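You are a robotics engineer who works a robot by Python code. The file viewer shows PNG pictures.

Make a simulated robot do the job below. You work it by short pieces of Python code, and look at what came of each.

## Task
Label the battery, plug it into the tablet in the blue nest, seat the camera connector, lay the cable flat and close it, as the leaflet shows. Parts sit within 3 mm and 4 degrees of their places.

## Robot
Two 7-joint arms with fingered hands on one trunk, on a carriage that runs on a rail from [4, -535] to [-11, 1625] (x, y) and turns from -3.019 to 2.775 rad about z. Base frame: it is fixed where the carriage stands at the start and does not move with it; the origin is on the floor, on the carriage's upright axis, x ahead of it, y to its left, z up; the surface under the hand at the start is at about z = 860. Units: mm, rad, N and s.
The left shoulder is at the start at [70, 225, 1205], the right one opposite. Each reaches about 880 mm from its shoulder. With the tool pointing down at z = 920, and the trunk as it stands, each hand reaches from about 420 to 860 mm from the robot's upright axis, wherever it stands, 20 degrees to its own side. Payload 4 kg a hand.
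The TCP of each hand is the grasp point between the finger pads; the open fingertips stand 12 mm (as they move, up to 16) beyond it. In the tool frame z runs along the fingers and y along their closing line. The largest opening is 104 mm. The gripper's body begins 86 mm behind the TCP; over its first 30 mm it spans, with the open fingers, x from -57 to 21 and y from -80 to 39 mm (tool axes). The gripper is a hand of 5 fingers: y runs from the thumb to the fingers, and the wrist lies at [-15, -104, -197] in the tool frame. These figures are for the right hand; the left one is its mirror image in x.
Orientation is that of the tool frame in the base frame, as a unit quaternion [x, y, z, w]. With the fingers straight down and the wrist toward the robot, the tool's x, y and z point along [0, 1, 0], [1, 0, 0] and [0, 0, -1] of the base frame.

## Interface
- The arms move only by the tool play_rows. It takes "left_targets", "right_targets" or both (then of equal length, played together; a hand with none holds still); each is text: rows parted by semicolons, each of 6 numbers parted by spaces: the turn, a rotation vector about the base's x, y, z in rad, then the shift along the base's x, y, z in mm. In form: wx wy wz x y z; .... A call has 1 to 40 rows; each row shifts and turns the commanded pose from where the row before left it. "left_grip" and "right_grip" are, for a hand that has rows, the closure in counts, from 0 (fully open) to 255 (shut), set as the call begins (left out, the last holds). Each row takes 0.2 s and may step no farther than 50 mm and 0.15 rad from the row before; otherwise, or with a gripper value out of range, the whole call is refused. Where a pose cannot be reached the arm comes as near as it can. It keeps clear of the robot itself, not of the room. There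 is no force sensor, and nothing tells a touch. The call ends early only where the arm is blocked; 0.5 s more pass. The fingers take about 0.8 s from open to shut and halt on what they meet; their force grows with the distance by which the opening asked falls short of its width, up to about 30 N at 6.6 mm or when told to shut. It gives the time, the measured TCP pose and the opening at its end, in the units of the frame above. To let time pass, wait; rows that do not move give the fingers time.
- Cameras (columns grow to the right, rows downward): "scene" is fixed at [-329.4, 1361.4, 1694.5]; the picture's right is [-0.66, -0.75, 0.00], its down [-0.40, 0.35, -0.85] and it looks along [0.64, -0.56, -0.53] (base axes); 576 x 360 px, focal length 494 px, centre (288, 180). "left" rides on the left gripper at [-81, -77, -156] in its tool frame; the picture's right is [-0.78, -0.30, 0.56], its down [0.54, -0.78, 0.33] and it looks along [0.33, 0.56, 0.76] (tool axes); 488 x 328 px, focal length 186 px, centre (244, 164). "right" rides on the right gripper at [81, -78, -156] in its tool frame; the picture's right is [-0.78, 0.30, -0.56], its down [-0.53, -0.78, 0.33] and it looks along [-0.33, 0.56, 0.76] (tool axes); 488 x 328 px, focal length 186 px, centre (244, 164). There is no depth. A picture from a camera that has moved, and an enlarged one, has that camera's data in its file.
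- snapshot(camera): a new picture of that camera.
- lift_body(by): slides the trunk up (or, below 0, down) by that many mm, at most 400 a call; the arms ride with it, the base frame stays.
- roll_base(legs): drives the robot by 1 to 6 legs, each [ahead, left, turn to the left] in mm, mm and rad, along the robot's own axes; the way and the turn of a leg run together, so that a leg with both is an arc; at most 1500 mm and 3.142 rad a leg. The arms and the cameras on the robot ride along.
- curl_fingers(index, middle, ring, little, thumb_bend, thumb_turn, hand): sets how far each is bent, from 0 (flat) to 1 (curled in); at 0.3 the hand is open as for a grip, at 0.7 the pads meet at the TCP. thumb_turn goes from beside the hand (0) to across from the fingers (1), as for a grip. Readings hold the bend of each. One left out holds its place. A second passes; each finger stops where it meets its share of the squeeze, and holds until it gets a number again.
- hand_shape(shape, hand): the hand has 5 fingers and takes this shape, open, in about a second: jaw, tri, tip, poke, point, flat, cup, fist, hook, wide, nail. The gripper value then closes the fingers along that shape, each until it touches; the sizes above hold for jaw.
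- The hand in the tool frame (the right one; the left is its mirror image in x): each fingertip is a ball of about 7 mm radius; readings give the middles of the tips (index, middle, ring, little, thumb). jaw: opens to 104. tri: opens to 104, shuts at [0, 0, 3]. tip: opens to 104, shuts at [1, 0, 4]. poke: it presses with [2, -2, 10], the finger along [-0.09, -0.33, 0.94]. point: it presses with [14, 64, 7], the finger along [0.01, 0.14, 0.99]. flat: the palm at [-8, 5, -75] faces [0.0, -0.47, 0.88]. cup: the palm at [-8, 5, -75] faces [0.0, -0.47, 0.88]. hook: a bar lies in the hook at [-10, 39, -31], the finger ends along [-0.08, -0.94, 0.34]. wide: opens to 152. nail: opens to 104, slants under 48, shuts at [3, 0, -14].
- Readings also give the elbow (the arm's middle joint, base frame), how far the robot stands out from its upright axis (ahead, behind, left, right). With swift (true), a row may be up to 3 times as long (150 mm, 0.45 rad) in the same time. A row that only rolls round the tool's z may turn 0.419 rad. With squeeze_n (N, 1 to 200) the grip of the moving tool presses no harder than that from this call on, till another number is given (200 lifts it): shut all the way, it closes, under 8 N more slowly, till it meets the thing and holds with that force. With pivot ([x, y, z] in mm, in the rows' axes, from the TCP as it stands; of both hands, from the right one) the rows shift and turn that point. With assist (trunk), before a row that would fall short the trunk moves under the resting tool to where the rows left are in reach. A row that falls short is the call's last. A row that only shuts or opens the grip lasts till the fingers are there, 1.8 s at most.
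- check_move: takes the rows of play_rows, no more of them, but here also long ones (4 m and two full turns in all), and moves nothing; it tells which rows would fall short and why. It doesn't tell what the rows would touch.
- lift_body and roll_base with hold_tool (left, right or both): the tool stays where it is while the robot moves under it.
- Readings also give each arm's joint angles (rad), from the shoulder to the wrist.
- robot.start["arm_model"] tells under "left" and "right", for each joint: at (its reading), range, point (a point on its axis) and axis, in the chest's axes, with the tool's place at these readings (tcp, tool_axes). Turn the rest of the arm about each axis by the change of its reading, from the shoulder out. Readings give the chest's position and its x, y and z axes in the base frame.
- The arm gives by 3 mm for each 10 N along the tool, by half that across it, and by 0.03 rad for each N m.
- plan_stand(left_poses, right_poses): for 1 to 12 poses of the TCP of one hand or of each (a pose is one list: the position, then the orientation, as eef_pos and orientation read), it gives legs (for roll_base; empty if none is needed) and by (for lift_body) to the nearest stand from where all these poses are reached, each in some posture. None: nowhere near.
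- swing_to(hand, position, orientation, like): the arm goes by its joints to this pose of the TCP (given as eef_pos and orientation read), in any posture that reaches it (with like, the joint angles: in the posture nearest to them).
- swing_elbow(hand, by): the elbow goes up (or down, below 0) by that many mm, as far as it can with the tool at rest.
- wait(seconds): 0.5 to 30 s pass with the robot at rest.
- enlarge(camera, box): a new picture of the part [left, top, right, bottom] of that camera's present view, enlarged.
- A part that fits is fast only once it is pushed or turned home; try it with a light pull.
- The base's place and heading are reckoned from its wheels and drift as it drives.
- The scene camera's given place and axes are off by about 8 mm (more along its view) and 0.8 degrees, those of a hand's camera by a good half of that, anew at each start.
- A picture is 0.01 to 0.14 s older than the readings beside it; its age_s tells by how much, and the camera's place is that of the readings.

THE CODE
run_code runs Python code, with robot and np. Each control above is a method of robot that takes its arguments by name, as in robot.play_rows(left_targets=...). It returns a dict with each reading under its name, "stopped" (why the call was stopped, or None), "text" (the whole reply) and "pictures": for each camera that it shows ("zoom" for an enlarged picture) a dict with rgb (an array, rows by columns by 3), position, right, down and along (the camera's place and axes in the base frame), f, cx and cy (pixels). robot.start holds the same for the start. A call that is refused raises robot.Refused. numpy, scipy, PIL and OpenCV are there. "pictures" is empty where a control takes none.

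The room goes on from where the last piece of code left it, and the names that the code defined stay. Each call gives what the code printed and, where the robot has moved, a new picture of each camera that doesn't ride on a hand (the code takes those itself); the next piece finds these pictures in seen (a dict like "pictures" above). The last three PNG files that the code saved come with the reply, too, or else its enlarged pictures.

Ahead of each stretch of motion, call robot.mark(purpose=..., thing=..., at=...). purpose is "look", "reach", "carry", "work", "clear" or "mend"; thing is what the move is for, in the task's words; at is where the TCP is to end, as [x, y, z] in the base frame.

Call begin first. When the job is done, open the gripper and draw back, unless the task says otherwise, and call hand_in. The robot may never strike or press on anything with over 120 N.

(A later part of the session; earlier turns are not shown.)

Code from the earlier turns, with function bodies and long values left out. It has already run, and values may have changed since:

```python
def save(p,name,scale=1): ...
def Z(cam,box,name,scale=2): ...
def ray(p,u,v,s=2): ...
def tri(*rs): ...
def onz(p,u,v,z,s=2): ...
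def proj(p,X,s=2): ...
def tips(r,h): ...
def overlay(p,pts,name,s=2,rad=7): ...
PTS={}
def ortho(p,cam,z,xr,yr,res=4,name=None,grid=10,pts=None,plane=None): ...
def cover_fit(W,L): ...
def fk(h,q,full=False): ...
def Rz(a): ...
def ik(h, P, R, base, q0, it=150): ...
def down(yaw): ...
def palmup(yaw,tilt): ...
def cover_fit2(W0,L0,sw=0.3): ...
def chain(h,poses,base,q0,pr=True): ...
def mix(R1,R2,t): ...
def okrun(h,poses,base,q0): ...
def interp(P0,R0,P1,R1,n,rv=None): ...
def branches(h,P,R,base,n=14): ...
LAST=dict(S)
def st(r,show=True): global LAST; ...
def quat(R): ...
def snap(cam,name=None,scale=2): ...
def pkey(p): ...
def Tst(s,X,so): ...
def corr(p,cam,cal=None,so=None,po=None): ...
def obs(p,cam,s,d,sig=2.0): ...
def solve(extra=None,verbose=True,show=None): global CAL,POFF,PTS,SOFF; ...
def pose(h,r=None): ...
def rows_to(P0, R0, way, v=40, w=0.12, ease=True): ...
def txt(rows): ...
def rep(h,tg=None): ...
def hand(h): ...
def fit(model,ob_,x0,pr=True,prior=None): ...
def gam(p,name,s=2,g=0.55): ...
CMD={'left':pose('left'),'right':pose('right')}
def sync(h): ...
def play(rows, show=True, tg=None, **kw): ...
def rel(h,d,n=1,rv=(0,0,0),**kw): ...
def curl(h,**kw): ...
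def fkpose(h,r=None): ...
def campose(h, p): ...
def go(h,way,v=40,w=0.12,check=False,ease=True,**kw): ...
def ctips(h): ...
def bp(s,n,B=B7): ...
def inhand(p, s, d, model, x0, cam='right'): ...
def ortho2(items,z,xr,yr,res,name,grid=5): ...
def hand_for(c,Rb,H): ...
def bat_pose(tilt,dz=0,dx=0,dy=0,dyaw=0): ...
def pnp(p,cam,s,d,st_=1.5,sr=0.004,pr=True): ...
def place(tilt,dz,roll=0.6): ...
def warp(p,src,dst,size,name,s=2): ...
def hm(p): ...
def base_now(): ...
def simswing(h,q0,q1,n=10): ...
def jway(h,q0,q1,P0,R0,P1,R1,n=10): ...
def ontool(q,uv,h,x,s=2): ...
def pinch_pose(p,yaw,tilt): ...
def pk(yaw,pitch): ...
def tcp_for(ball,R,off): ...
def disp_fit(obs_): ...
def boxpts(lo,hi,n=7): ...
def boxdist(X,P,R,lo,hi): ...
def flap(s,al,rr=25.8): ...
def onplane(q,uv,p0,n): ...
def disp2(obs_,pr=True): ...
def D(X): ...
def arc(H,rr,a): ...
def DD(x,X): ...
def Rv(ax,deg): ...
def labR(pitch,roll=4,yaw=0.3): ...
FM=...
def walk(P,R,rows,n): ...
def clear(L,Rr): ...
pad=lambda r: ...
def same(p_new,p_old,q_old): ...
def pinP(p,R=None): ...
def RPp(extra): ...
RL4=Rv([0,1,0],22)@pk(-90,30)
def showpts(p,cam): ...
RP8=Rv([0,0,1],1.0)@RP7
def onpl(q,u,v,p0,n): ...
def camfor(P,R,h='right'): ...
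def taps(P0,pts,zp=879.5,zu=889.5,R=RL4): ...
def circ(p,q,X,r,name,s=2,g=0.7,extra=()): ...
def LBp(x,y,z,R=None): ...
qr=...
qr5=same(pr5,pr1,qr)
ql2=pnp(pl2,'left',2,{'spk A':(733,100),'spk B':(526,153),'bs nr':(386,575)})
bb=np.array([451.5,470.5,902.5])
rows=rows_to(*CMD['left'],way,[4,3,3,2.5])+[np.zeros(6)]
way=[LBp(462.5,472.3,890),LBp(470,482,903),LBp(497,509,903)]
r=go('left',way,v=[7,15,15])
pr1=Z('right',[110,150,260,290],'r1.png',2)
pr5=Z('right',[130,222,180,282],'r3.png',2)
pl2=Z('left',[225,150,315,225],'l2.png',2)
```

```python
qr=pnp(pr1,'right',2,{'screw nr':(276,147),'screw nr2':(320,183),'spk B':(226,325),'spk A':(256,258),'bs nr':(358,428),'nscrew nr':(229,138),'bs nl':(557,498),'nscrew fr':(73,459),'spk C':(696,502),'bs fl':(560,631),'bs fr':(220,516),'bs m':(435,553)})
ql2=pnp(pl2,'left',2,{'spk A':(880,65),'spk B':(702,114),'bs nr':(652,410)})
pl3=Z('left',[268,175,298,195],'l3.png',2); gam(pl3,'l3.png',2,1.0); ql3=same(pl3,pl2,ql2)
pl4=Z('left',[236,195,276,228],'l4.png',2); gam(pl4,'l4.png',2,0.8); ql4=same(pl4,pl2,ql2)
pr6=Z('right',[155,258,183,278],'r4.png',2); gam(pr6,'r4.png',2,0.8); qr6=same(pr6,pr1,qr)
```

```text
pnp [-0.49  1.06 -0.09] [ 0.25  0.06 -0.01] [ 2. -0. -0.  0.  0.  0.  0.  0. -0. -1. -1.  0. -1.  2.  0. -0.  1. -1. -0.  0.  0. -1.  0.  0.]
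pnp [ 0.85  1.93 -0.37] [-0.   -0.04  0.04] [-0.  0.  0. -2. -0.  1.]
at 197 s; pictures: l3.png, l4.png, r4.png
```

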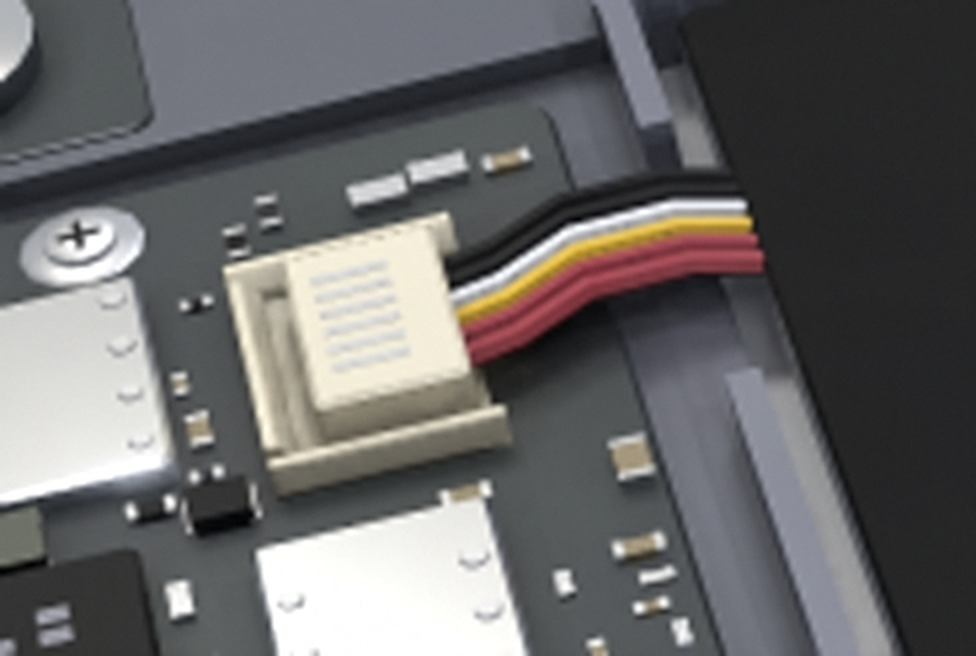

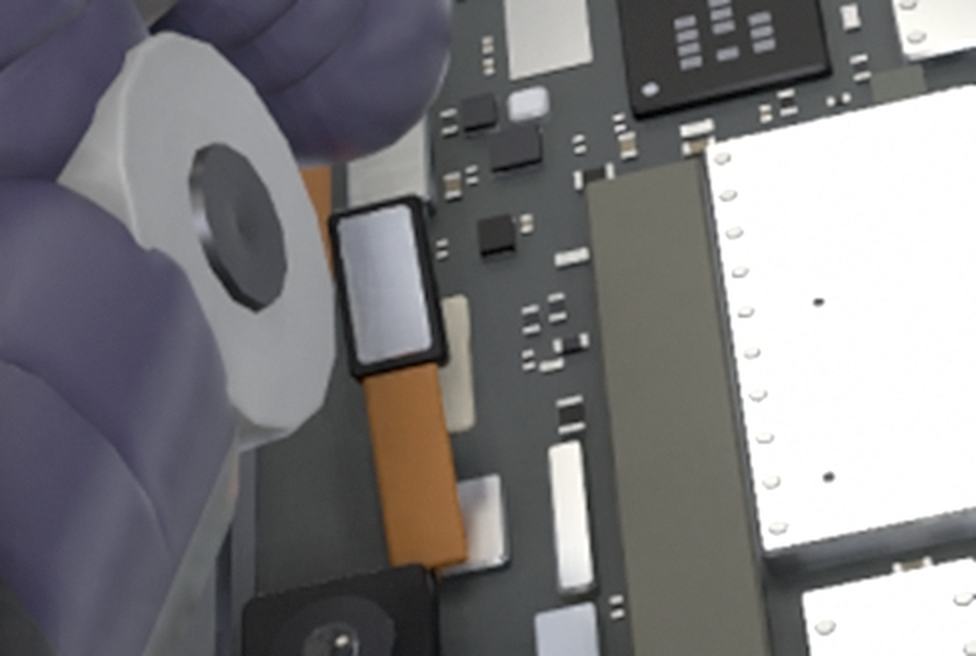

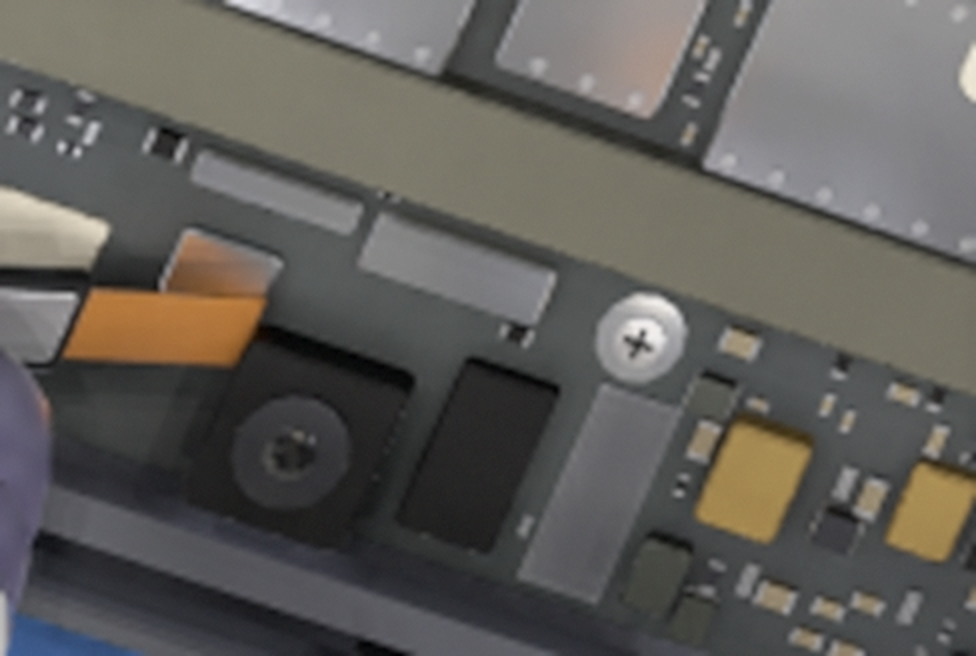

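```python
for n,a,b in [('conn near',(91,276),(447,362)),('conn far',(58,368),(355,380)),('root near',(267,298),(468,562)),('root far',(233,367),(390,565)),('sock',(110,228),(475,428)),('cam',(290,452),(332,648))]:
    print(n,tri(ray(qr6,*a),ray(ql4,*b)))
qr5=same(pr5,pr1,qr)
print('free near',tri(ray(qr5,450,485),ray(ql4,421,195)))
print('plug top',tri(ray(qr5,360,211),ray(ql3,360,317)))
print('socket corner',tri(ray(qr5,386,246),ray(ql3,270,462)),tri(ray(qr5,408,194),ray(ql3,503,408)))
print('ball',tri(ray(qr5,440,550),ray(ql2,283,398)))
```

```text
conn near (array([496.04, 513.1 , 881.94]), [0.2, 0.2])
conn far (array([501.02, 513.64, 882.6 ]), [0.3, 0.3])
root near (array([496.51, 522.68, 877.32]), [0.3, 0.3])
root far (array([500.45, 522.56, 878.06]), [0.2, 0.2])
sock (array([496.12, 512.62, 876.4 ]), [0.3, 0.3])
cam (array([503.49, 527.68, 878.65]), [0.3, 0.3])
free near (array([496.08, 505.14, 886.72]), [0.4, 0.4])
plug top (array([463.48, 471.48, 879.05]), [0.1, 0.1])
socket corner (array([467.97, 477.67, 878.07]), [0.1, 0.1]) (array([458.97, 477.19, 877.64]), [0.0, 0.0])
ball (array([496.99, 509.27, 903.85]), [0.4, 0.4])
at 197 s; pictures: none, as the robot has not moved
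```

```python
way=[LBp(498.6,510.3,892.5),LBp(498.6,508.4,885.5),LBp(498.6,508.2,877.0)]
robot.mark(purpose='work',thing='camera connector',at=[float(x) for x in way[-1][0]])
rows=rows_to(*CMD['left'],way,[5,3,2.5])+[np.zeros(6)]
r=play({'left':rows})
print(tips(r,'left')[0])
pr6=Z('right',[150,255,183,280],'r4.png',2); gam(pr6,'r4.png',2,0.8)
pl4=Z('left',[230,180,280,220],'l4.png',2); gam(pl4,'l4.png',2,0.8)
```

```text
t 199.6 stopped None left [500.8 509.8 885.1] gap 0.4 q [1.456, 0.59, -2.053, 1.365, -0.003, 0.85, 1.56] chest z 1198.6
   err [-0.57 -0.04  5.51] [-0.28  0.05 -0.12]
[498.68 506.84 884.95]
at 200 s; pictures: scene, r4.png, l4.png
```

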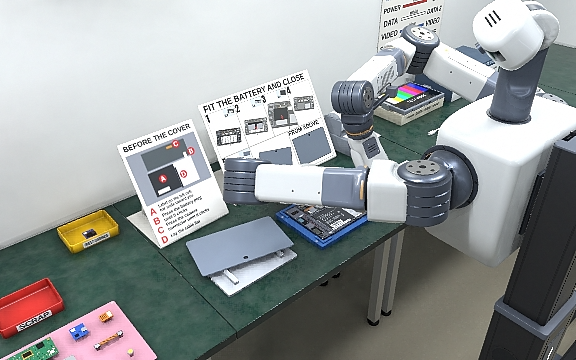

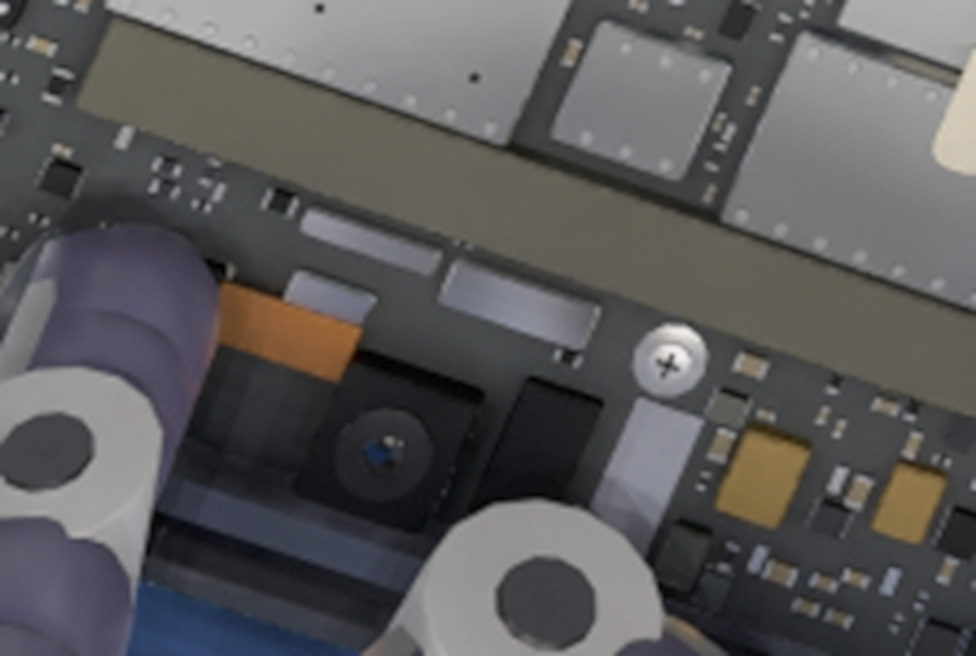

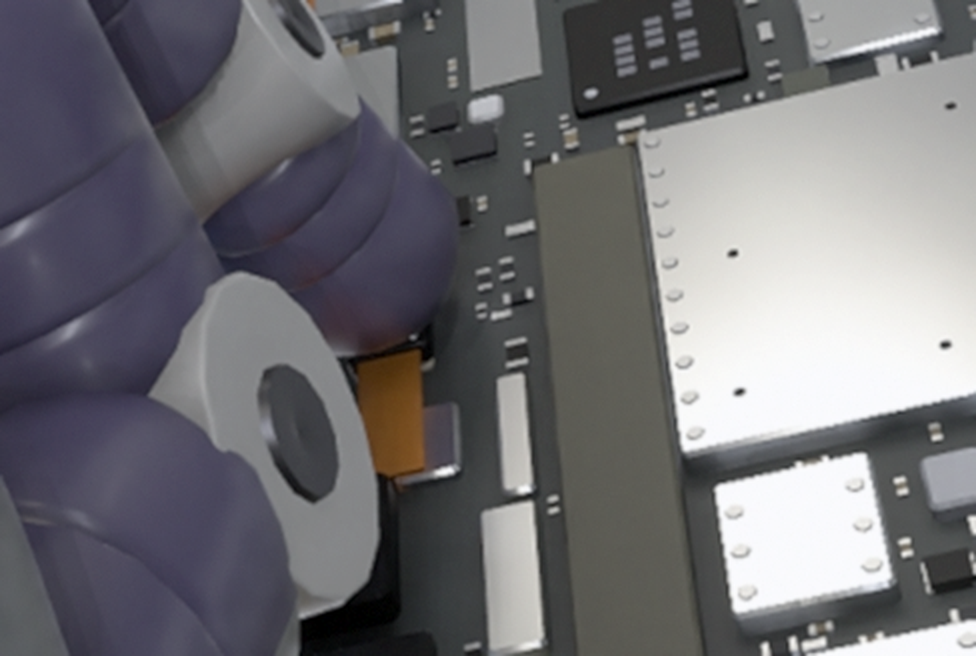

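```python
pr1=Z('right',[110,150,260,290],'r1.png',2)
pr7=Z('right',[185,170,230,215],'r3.png',2); gam(pr7,'r3.png',2,0.6)
pl5=Z('left',[310,100,420,200],'l3.png',2); gam(pl5,'l3.png',2,0.7)
ps=Z('scene',[335,195,385,235],'s1.png',2)
```

```text
at 200 s; pictures: r3.png, l3.png, s1.png
```

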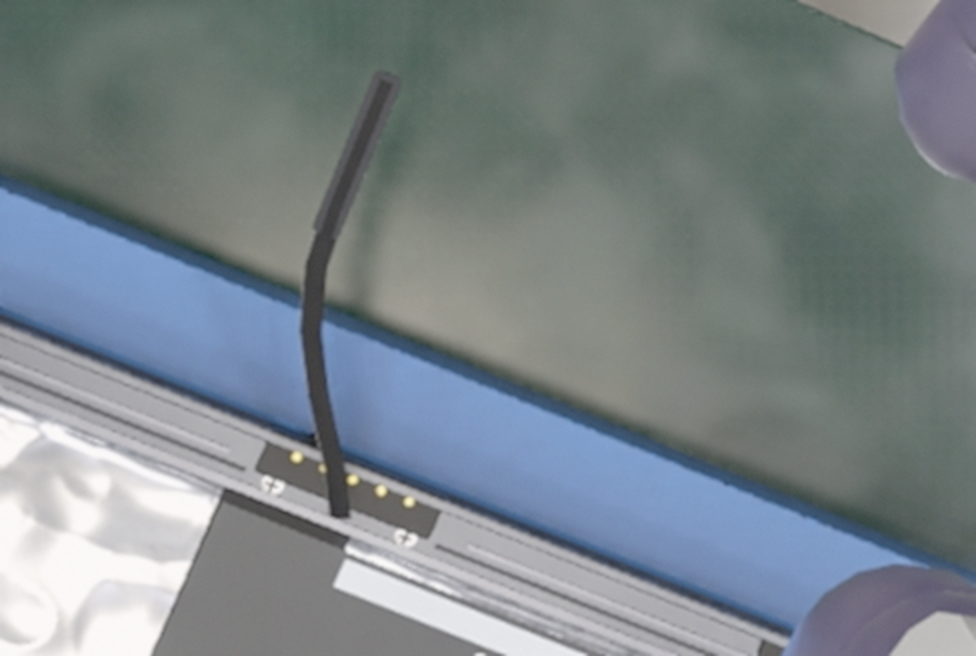

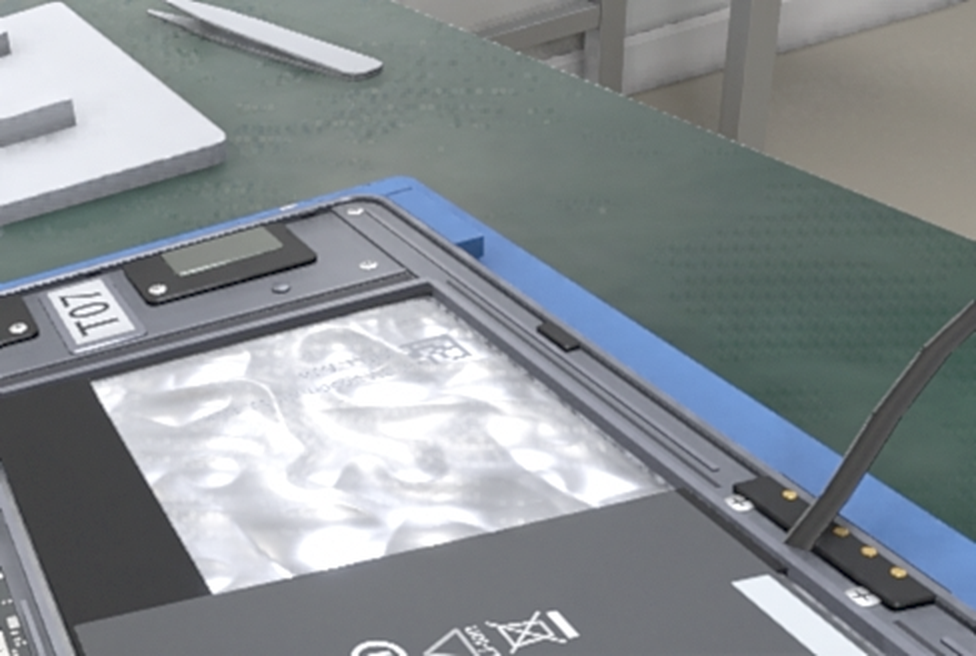

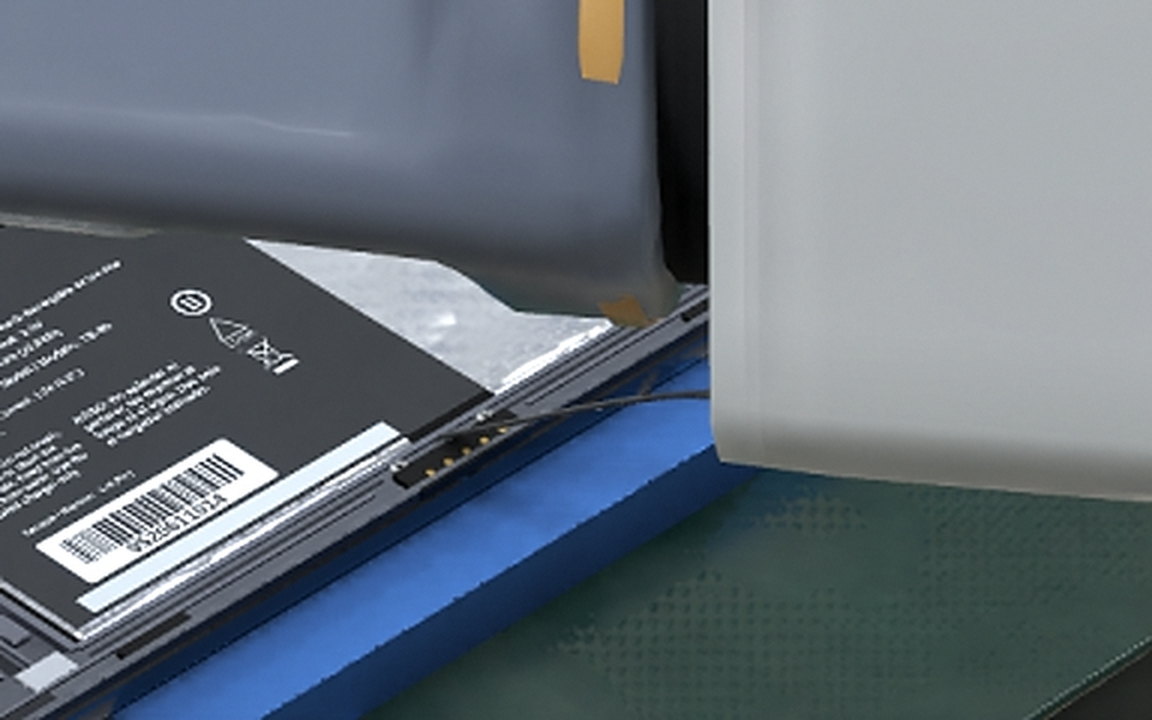

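```python
pl6=Z('left',[380,100,488,200],'l4.png',2); gam(pl6,'l4.png',2,0.7)
ql5=pnp(pl5,'left',2,{'spk A':(157,289),'spk B':(18,328),'screw nr2':(369,265),'screw nr':(356,211),'ps r':(739,502),'ps l':(862,596)})
ql6=same(pl6,pl5,ql5)
from PIL import Image
Image.open('r1.png').save('r1.png')
```

```text
pnp [ 0.84  1.39 -0.78] [-0.07 -0.14 -0.18] [ 0. -0.  0. -0. -1. -3.  1.  1. -1. -0.  1.  1.]
at 200 s; pictures: l4.png, r1.png
```

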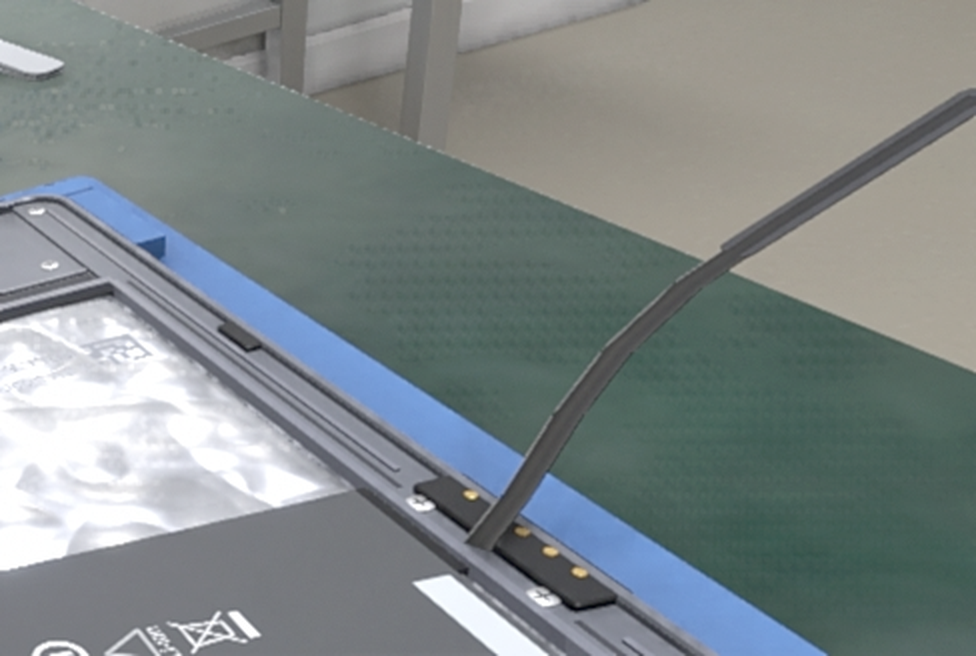

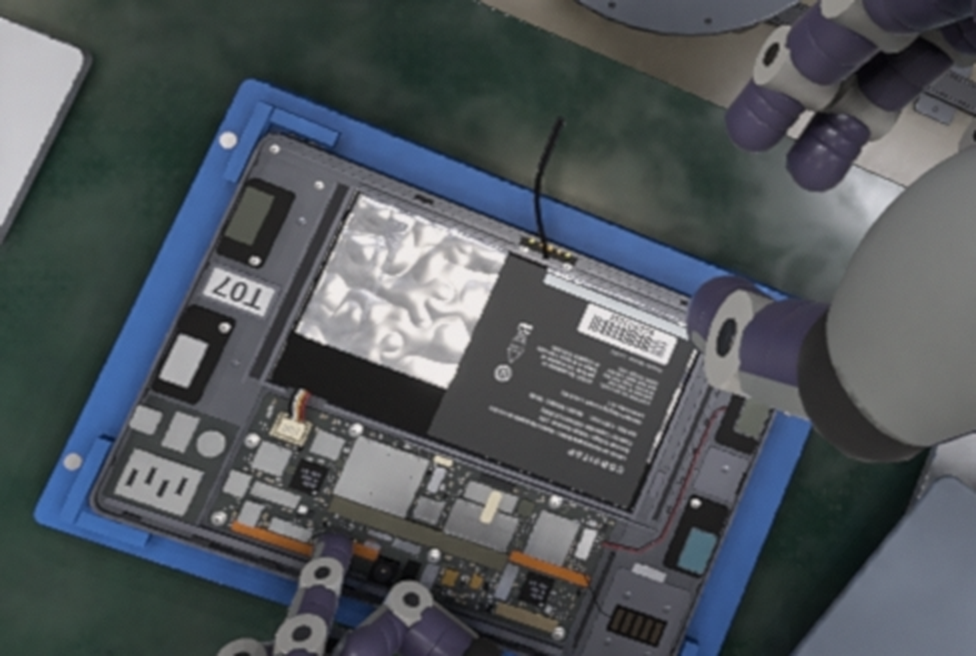

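```python
qr=pnp(pr1,'right',2,{'screw nr':(274,149),'screw nr2':(319,185),'spk B':(224,327),'spk A':(255,261),'bs nr':(356,430),'nscrew nr':(227,140),'bs nl':(555,501),'nscrew fr':(72,461),'spk C':(694,505),'bs fl':(558,634),'bs fr':(218,518),'bs m':(433,555)})
qr7=same(pr7,pr1,qr)
CB=[]
for n,a,b in [('root',(341,516),(479,545)),('k1',(311,330),(613,352)),('k2',(316,262),(684,288)),('tab',(325,232),(731,252)),('tip',(387,76),(978,96))]:
    X,e=tri(ray(qr7,*a),ray(ql6,*b)); CB.append(X); print(n,X,e, 'r',np.hypot(X[0]-CB[0][0],X[2]-CB[0][2]).round(1),'ang',np.degrees(np.arctan2(X[2]-CB[0][2],X[0]-CB[0][0])).round(1))
print(LAST['left_fingertips'],LAST['left_bend'] if 'left_bend' in LAST else [k for k in LAST if k.startswith('left')])
```

```text
pnp [-1.18  0.73  0.43] [0.08 0.08 0.03] [ 2. -0. -1.  0.  1.  0. -0. -1.  0. -0. -1.  0. -0.  1. -1. -0.  1. -2.  0.  0.  0. -0.  0.  1.]
root [364.4  535.38 879.01] [0.0, 0.0] r 0.0 ang 0.0
k1 [341.42 521.88 891.73] [0.2, 0.2] r 26.3 ang 151.0
k2 [332.48 519.11 896.53] [0.2, 0.2] r 36.4 ang 151.2
tab [328.05 518.82 899.9 ] [0.1, 0.1] r 41.9 ang 150.1
tip [306.1  518.46 912.32] [0.0, 0.0] r 67.1 ang 150.3
[[-1.9, 2.1, 2.3], [8.9, -3.6, -47.0], [24.4, -6.3, -55.3], [37.0, -9.4, -61.4], [-5.4, -2.4, -40.8]] [0.71, 0.93, 0.95, 0.96, 1.0, 1.0]
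at 200 s; pictures: none, as the robot has not moved
```

```python
way=[LBp(498.6,508.6,890),LBp(503,524,912)]
robot.mark(purpose='clear',thing='camera connector',at=[float(x) for x in way[-1][0]])
r=go('left',way,v=[7,16])
pr1=Z('right',[110,150,260,290],'r1.png',2)
pr6=Z('right',[145,252,180,280],'r4.png',2); gam(pr6,'r4.png',2,0.8)
pl2=Z('left',[225,140,315,225],'l2.png',2); gam(pl2,'l2.png',2,0.8)
pl4=Z('left',[240,190,275,220],'l4.png',2); gam(pl4,'l4.png',2,0.8)
```

```text
t 201.2 stopped None left [505.4 526.2 913.7] gap 0.4 q [1.527, 0.635, -2.065, 1.408, -0.016, 0.873, 1.613] chest z 1198.4
   err [-0.37  0.56 -0.89] [ 0.11  0.21 -0.  ]
at 201 s; pictures: scene, r4.png, l2.png, l4.png
```

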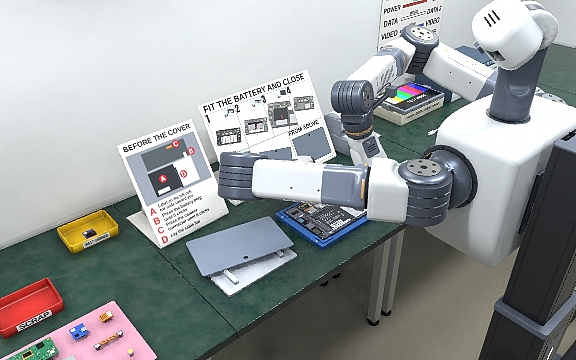

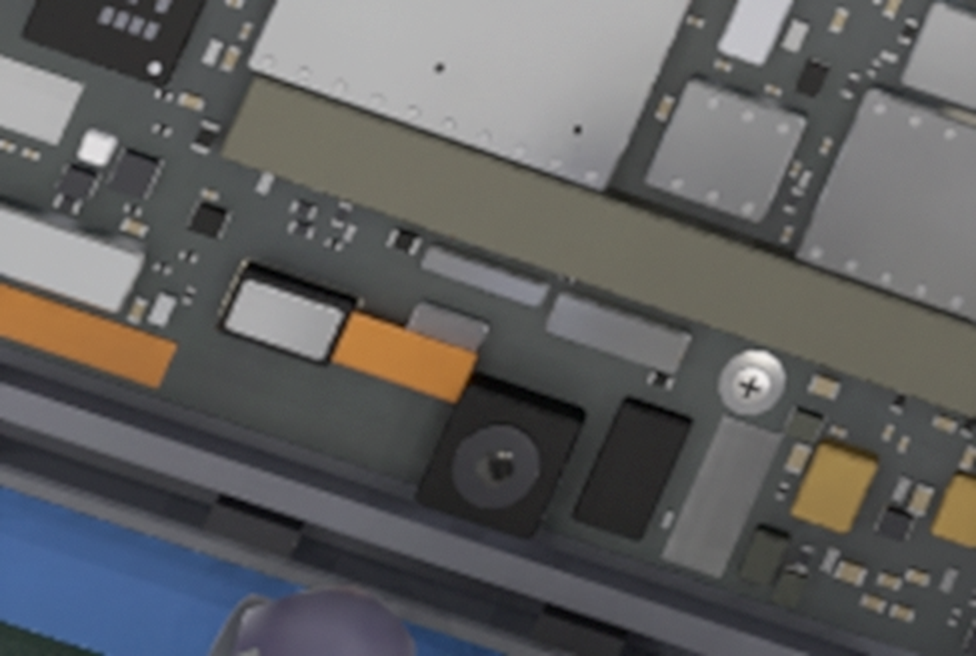

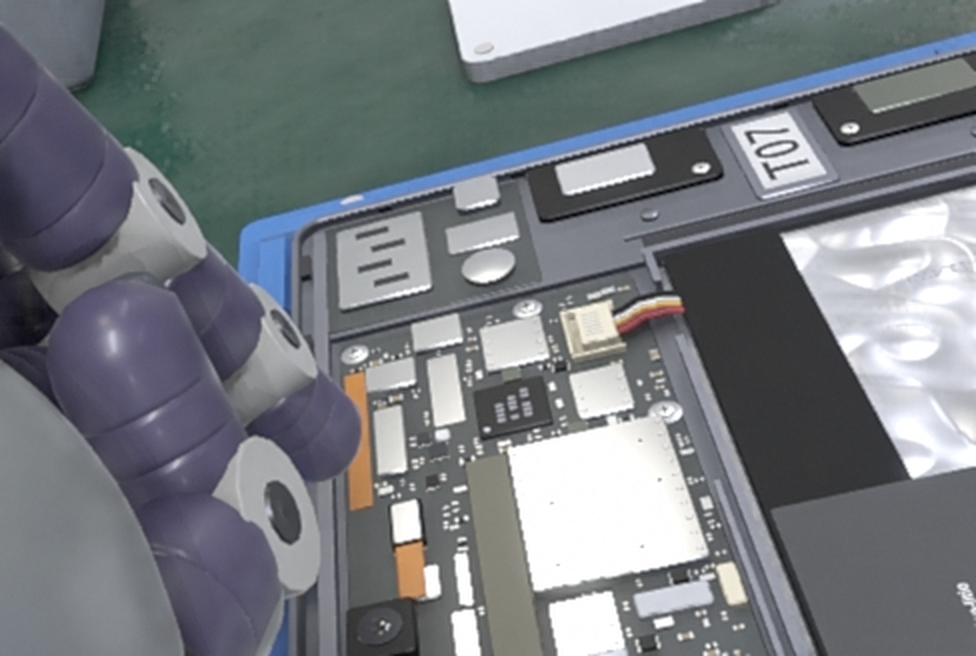

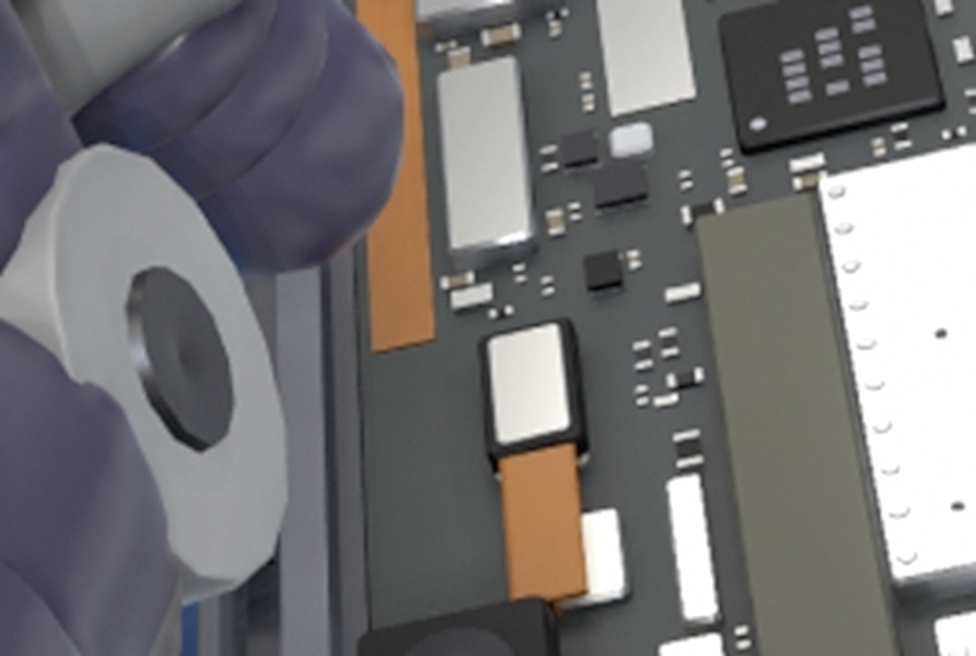

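```python
print(LAST['right_fingertips'],LAST['right_bend'],LAST['right_joint angles'])
print(robot.start['arm_model']['right'])
RLp=Rv([0,0,1],18)@RL4; PL_park=np.array([420,890,1030.])
wl=[(np.array([500,600,975.]),Rv([0,0,1],4)@RL4),(PL_park,RLp)]
go('left',wl,v=45,check=True)
MT=np.array(LAST['right_fingertips'][1]); IT=np.array(LAST['right_fingertips'][0]); TT=np.array(LAST['right_fingertips'][4])
for ex in (0,8,15):
    R=Rv([0,1,0],ex)@RP8
    print(ex,'index',R@(IT-MT),'thumb',R@(TT-MT),'wrist',R@(np.array([-15,-104,-197])-MT))
print(FM)
```

```text
[[8.9, 20.9, 4.3], [-8.7, 21.2, 4.0], [-25.6, -6.6, -55.7], [-36.1, -7.5, -61.9], [0.5, -20.5, 3.2]] [0.59, 0.6, 0.95, 0.96, 0.59, 1.0] [1.873, -0.155, -1.534, 1.728, 2.086, -1.648, -1.084]
{'at': [1.81846, 0.23597, -1.64323, 1.50343, -1.95163, 1.38754, -1.82439], 'range': [[-1.15192, 2.96706], [-0.40143, 2.56563], [-2.56563, 2.56563], [0.03491, 2.51327], [-2.86234, 2.86234], [-2.00713, 2.00713], [-3.00197, 3.00197]], 'point': [[70.0, -155.0, 0.0], [70.0, -225.0, 0.0], [166.1, -248.8, 24.3], [395.3, -285.1, 80.8], [445.2, -193.6, 85.9], [512.0, 13.5, 86.5], [545.1, 13.5, 42.6]], 'axis': [[0.0, -1.0, 0.0], [0.2452, 0.0, -0.9695], [0.9426, -0.2338, 0.2384], [-0.2281, 0.0704, 0.9711], [0.3067, 0.9518, 0.003], [-0.7731, 0.2509, -0.5826], [0.6019, 0.0001, -0.7986]], 'slides': [False, False, False, False, False, False, False], 'tcp': [616.4, 28.5, -110.7], 'tool_axes': [[-0.0001, 1.0, 0.0], [1.0, 0.0001, 0.0001], [0.0001, 0.0, -1.0]]}
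10 every row is in reach
left fingertips at the last pose, as now bent (base frame): [[418.0, 887.0, 1028.0], [433.0, 922.0, 1062.0], [447.0, 934.0, 1061.0], [458.0, 942.0, 1061.0], [420.0, 914.0, 1063.0]]
0 index [ -2.25 -17.06   3.73] thumb [34.9  -9.87 22.56] wrist [ 19.89  55.39 229.46]
8 index [ -1.71 -17.06   4.01] thumb [37.7  -9.87 17.48] wrist [ 51.63  55.39 224.46]
15 index [ -1.2  -17.06   4.18] thumb [39.55 -9.87 12.76] wrist [ 78.6   55.39 216.49]
{'iTip': ([5.3, 9.1, 2.9], 7.5), 'mTip': ([-10.6, 11.3, 0.9], 7.5), 'iDIP': ([7, 26, -7], 8.5), 'mDIP': ([-11, 29, -8], 8.5), 'iPIP': ([8, 42, -34], 9.5), 'mPIP': ([-11, 46, -35], 9.5), 'rPIP': ([-30, 32, -47], 9.5), 'lPIP': ([-48, 25, -57], 9), 'MCP': ([-11, 22, -85], 12), 'thumb': ([-2, 1.4, 0], 7.5), 'wrist': ([-15, -104, -197], 45)}
at 201 s; pictures: scene
```

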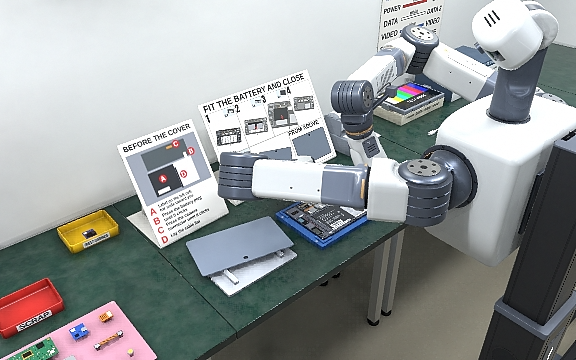

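```python
def MB(x,y,z,ex=0):
    R=Rv([0,1,0],ex)@RP8
    return (np.array([x,y,z],float)-R@MT,R)
wr=[MB(282,535,965),MB(286,520.5,910)]
rr=rows_to(*CMD['right'],wr,[25,12]); rl=rows_to(*CMD['left'],wl,40)
print(len(rr),len(rl))
print(robot.check_move(right_targets=txt(rr))['text'])
robot.mark(purpose='reach',thing='cable',at=[float(x) for x in wr[-1][0]])
r=play({'left':rl,'right':rr})
print(tips(r,'right'))
pr1=Z('right',[150,150,330,300],'r1.png',2)
pl2=Z('left',[260,120,370,200],'l2.png',2); gam(pl2,'l2.png',2,0.8)
showpts(pr1,'right'); showpts(pl2,'left')
```

```text
10 12
every row is in reach
right fingertips at the last pose, as now bent (base frame): [[283.0, 503.0, 915.0], [285.0, 521.0, 911.0], [286.0, 551.0, 971.0], [285.0, 563.0, 975.0], [321.0, 511.0, 934.0]]
t 204.9 stopped None left [ 419.5  889.6 1029.2] gap 0.4 q [1.822, 1.511, -2.056, 1.445, -0.3, 1.41, 1.794] chest z 1206.3
   err [-0.5 -0.4 -0.8] [-0.04 -0.35  0.22]
t 204.9 stopped None right [301.1 513.7 925.6] gap 27.8 q [1.539, -0.002, -1.747, 1.946, 1.705, -1.538, -1.031] chest z 1206.3
   err [-0.41  1.15  0.19] [ 0.01  0.12 -0.27]
[[283.28 504.68 913.96]
 [285.6  521.73 910.23]
 [285.79 552.94 970.63]
 [285.41 564.67 974.05]
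 [320.49 511.69 932.71]]
right {'nscrew nl': [845, 568], 'screw nl': [802, 550], 'screw nr': [73, 261], 'screw nr2': [136, 314], 'spk A': [40, 433], 'spk D': [754, 583]}
left {'bs fl': [78, 385], 'bs fr': [155, 185], 'bs m': [148, 287], 'bs nl': [232, 333], 'bs nr': [265, 209], 'nscrew fl': [37, 512], 'nscrew fr': [182, 129], 'nscrew nl': [510, 488], 'nscrew nr': [511, 77], 'screw fl': [38, 459], 'screw nl': [518, 428], 'screw nr': [524, 84], 'screw nr2': [504, 110], 'spk A': [407, 111], 'spk B': [334, 123], 'spk C': [271, 418], 'spk D': [467, 404]}
at 205 s; pictures: scene, r1.png, l2.png
```

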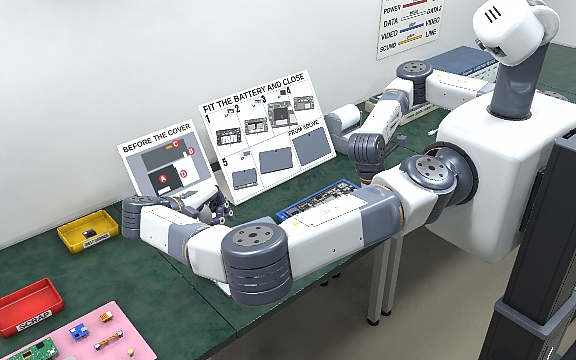

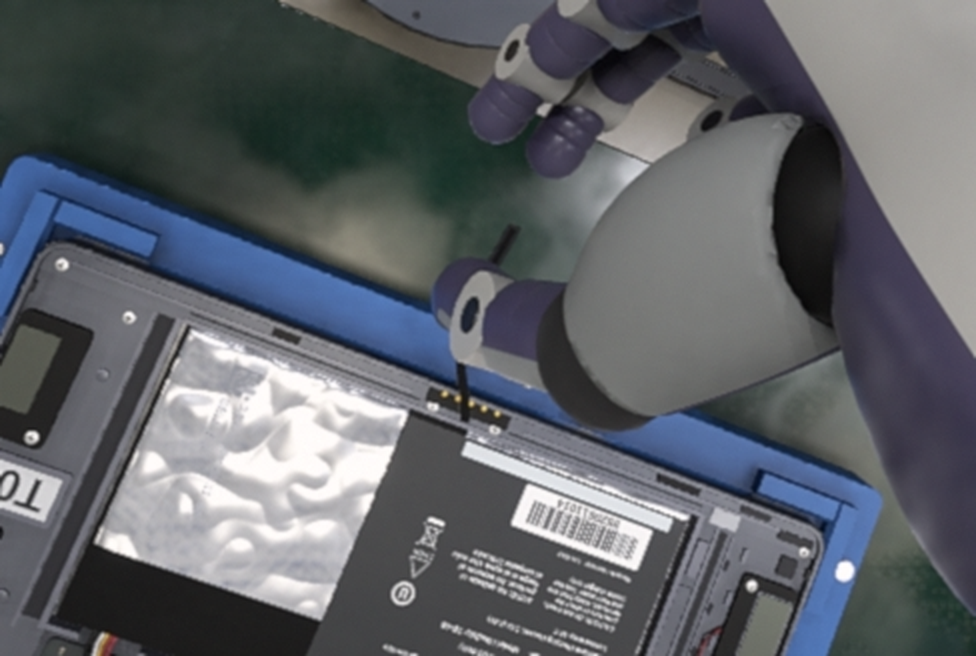

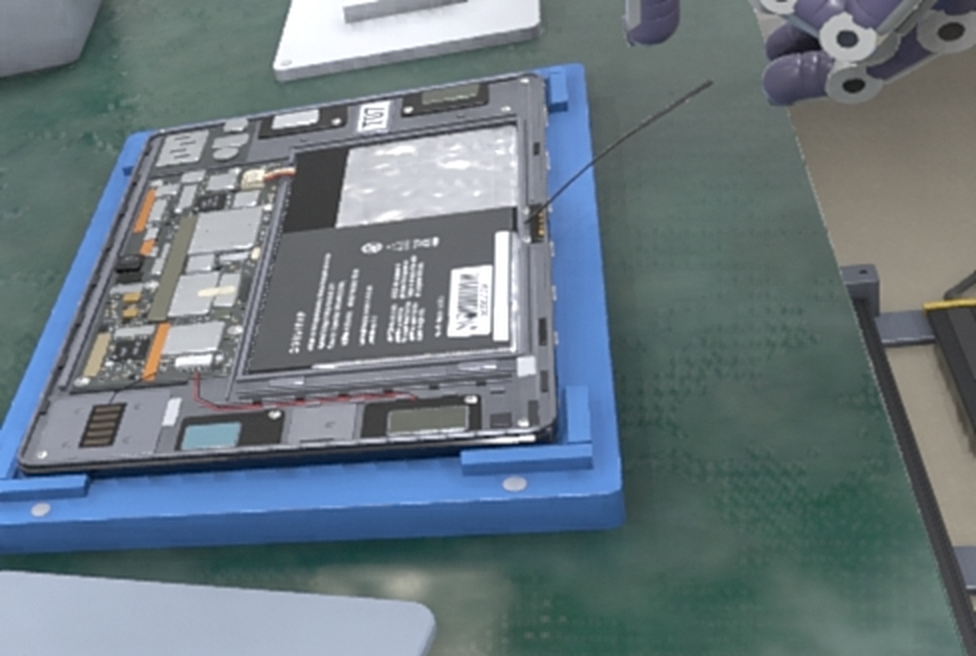

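```python
qr=pnp(pr1,'right',2,{'screw nr':(62,264),'screw nr2':(128,317),'spk A':(31,437),'screw nl':(803,552),'spk D':(751,585),'nscrew nl':(845,571),'ps r':(432,406),'ps l':(494,429)})
ql2=pnp(pl2,'left',2,{'nscrew nl':(515,484),'nscrew fl':(41,509),'screw fl':(42,454),'spk C':(275,414),'spk D':(471,399),'screw nl':(522,423),'bs fl':(82,381),'spk B':(337,121),'screw nr2':(506,109)})
print('middle',tri(ray(qr,555,150),ray(ql2,787,80)))
print('cable tip',tri(ray(qr,514,227),ray(ql2,711,82)))
print('thumb',tri(ray(qr,468,295),ray(ql2,652,20)))
```

```text
pnp [-0.54  1.65 -1.66] [ 0.01  0.06 -0.16] [ 1. -1. -1.  0. -0.  0. -2.  0.  1.  1. -1. -0.  0. -1.  2.  0.]
pnp [ 1.19  1.63 -0.64] [-0.05  0.02 -0.01] [-1. -1.  0. -1.  0.  1.  0.  0. -0.  1. -0.  1. -1.  1.  0. -1.  1. -2.]
middle (array([286.04, 521.08, 910.9 ]), [0.4, 0.4])
cable tip (array([306.8 , 518.81, 912.85]), [0.1, 0.1])
thumb (array([321.78, 510.85, 933.34]), [0.1, 0.1])
at 205 s; pictures: none, as the robot has not moved
```

```python
H=np.array([364.5,879.0])
def arcp(th,rho=53,off=7.8,y=519.6):
    t=np.radians(th); p=H+rho*np.array([np.cos(t),np.sin(t)])+off*np.array([-np.sin(t),np.cos(t)])
    ex=np.clip((90-th)/90*8,0,8)
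    return MB(p[0],y,p[1],ex)
way=[MB(292,520,903),MB(306,519.6,896.5)]+[arcp(t) for t in (150,135,120,105,90,75)]
go('right',way,v=9,check=True)
robot.mark(purpose='work',thing='cable',at=[float(x) for x in way[-1][0]])
r=go('right',way,v=9)
print(tips(r,'right')[1])
pr1=Z('right',[150,130,330,280],'r1.png',2)
pl2=Z('left',[280,110,350,175],'l2.png',2); gam(pl2,'l2.png',2,0.8)
```

```text
13 every row is in reach
right fingertips at the last pose, as now bent (base frame): [[367.0, 502.0, 938.0], [370.0, 520.0, 934.0], [372.0, 550.0, 994.0], [371.0, 562.0, 998.0], [406.0, 510.0, 956.0]]
t 207.9 stopped None right [385.6 510.9 948.6] gap 27.8 q [1.574, 0.052, -1.705, 1.723, 1.761, -1.614, -1.307] chest z 1207.0
   err [-0.95 -0.75  1.34] [-0.02 -0.28 -0.31]
[369.85 518.93 933.48]
at 208 s; pictures: scene, r1.png, l2.png
```

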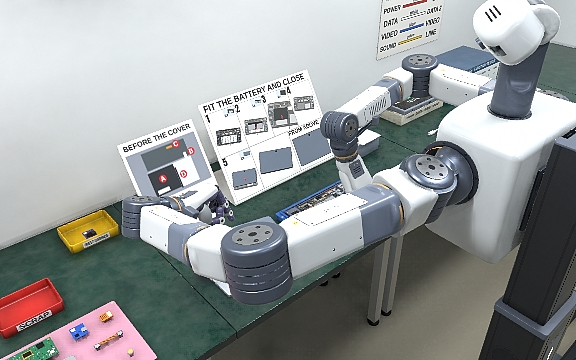

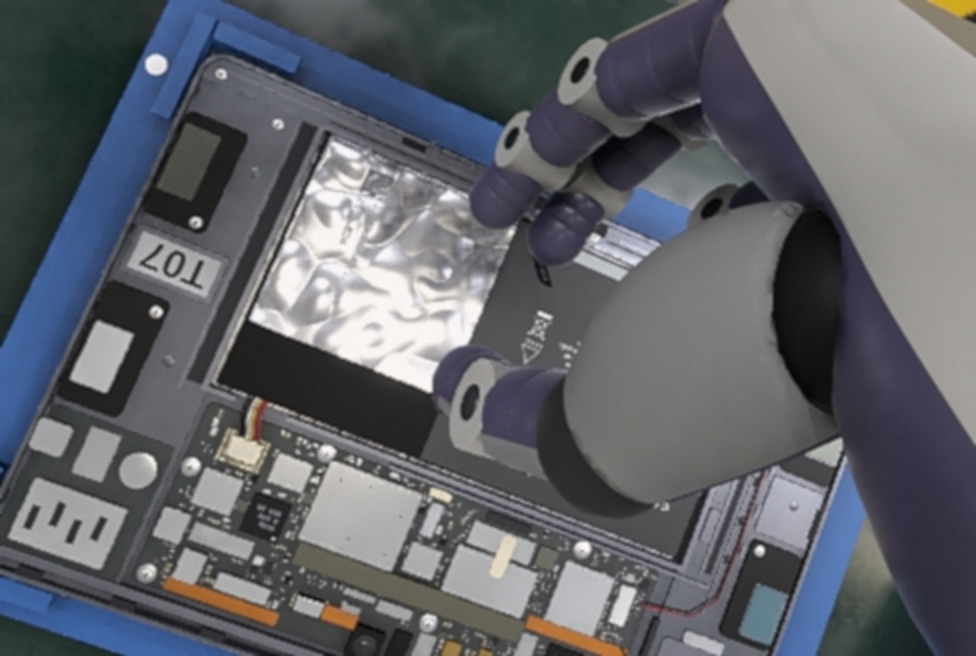

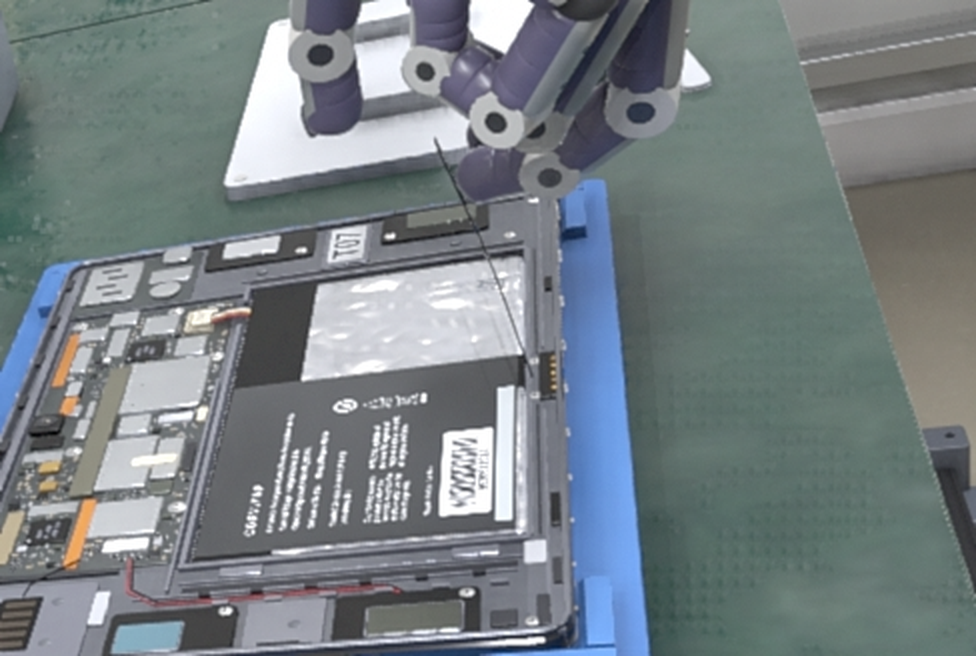

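```python
def arcp(th,rho=54,off=7.8,y=519.8):
    t=np.radians(th); p=H+rho*np.array([np.cos(t),np.sin(t)])+off*np.array([-np.sin(t),np.cos(t)])
    ex=np.clip(1.33+(75-th)/75*10.7,0,12)
    return MB(p[0],y,p[1],ex)
way=[arcp(t) for t in (60,45,30,15,3)]+[MB(419,519.8,879.5,12)]
go('right',way,v=9,check=True)
robot.mark(purpose='work',thing='cable',at=[float(x) for x in way[-1][0]])
rows=rows_to(*CMD['right'],way,[9,9,9,8,6,3])+[np.zeros(6)]
r=play({'right':rows})
print(tips(r,'right'))
pr1=Z('right',[170,130,310,260],'r1.png',2)
pl2=Z('left',[275,120,335,165],'l2.png',2); gam(pl2,'l2.png',2,0.8)
```

```text
11 every row is in reach
right fingertips at the last pose, as now bent (base frame): [[416.0, 503.0, 885.0], [418.0, 520.0, 881.0], [431.0, 550.0, 940.0], [431.0, 563.0, 944.0], [457.0, 510.0, 896.0]]
t 211.4 stopped None right [435.4 513.2 895.7] gap 26.8 q [1.463, 0.01, -1.733, 1.367, 1.831, -1.665, -1.641] chest z 1204.0
   err [-1.97  1.35  4.35] [0.08 0.36 0.22]
[[415.59 504.03 888.08]
 [420.62 522.57 887.18]
 [429.65 552.28 943.04]
 [429.91 564.01 946.48]
 [455.88 511.35 898.54]]
at 211 s; pictures: scene, r1.png, l2.png
```

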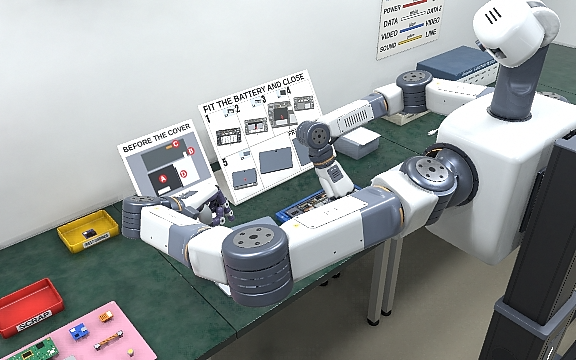

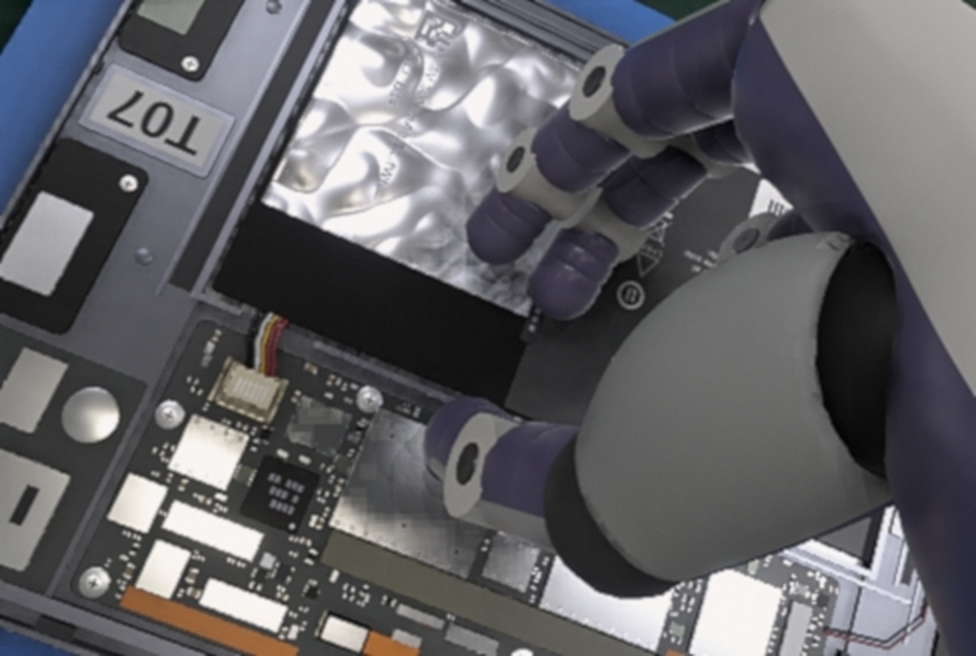

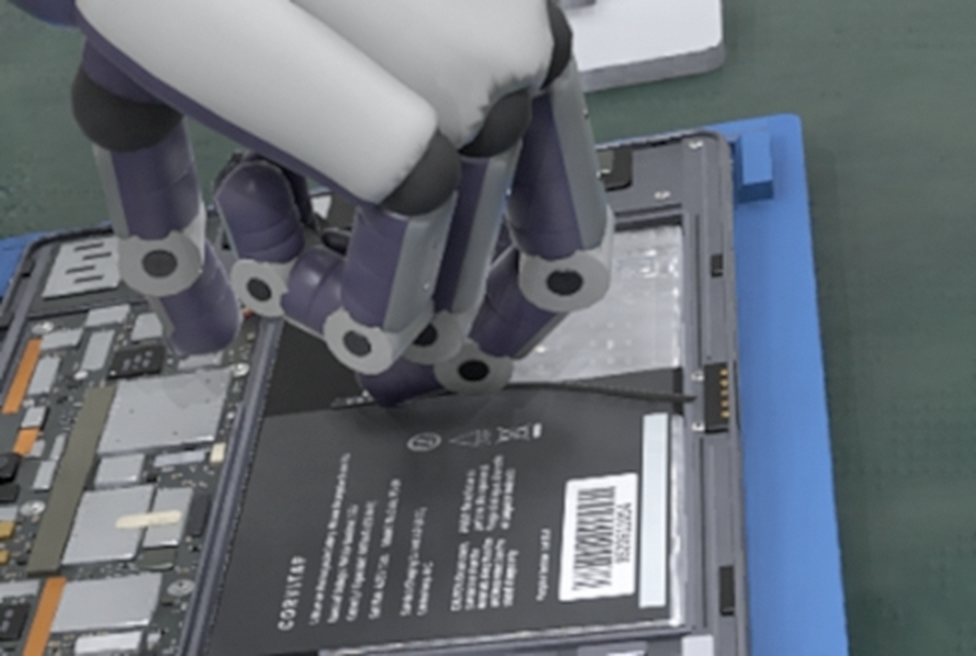

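```python
way=[MB(418.5,520,890,12),MB(410,535,925,6)]
robot.mark(purpose='clear',thing='cable',at=[float(x) for x in way[-1][0]])
r=go('right',way,v=[7,18])
pr1=Z('right',[150,130,310,280],'r1.png',2)
pr2=Z('right',[215,180,265,225],'r2.png',2); gam(pr2,'r2.png',2,0.55)
pl2=Z('left',[285,135,325,160],'l2.png',2); gam(pl2,'l2.png',2,0.6)
```

```text
t 213.0 stopped None right [426.2 526.8 939.2] gap 27.8 q [1.543, 0.0, -1.688, 1.484, 1.808, -1.67, -1.497] chest z 1203.3
   err [-0.83 -0.25  0.5 ] [ 0.07  0.   -0.18]
at 213 s; pictures: scene, r1.png, r2.png, l2.png
```

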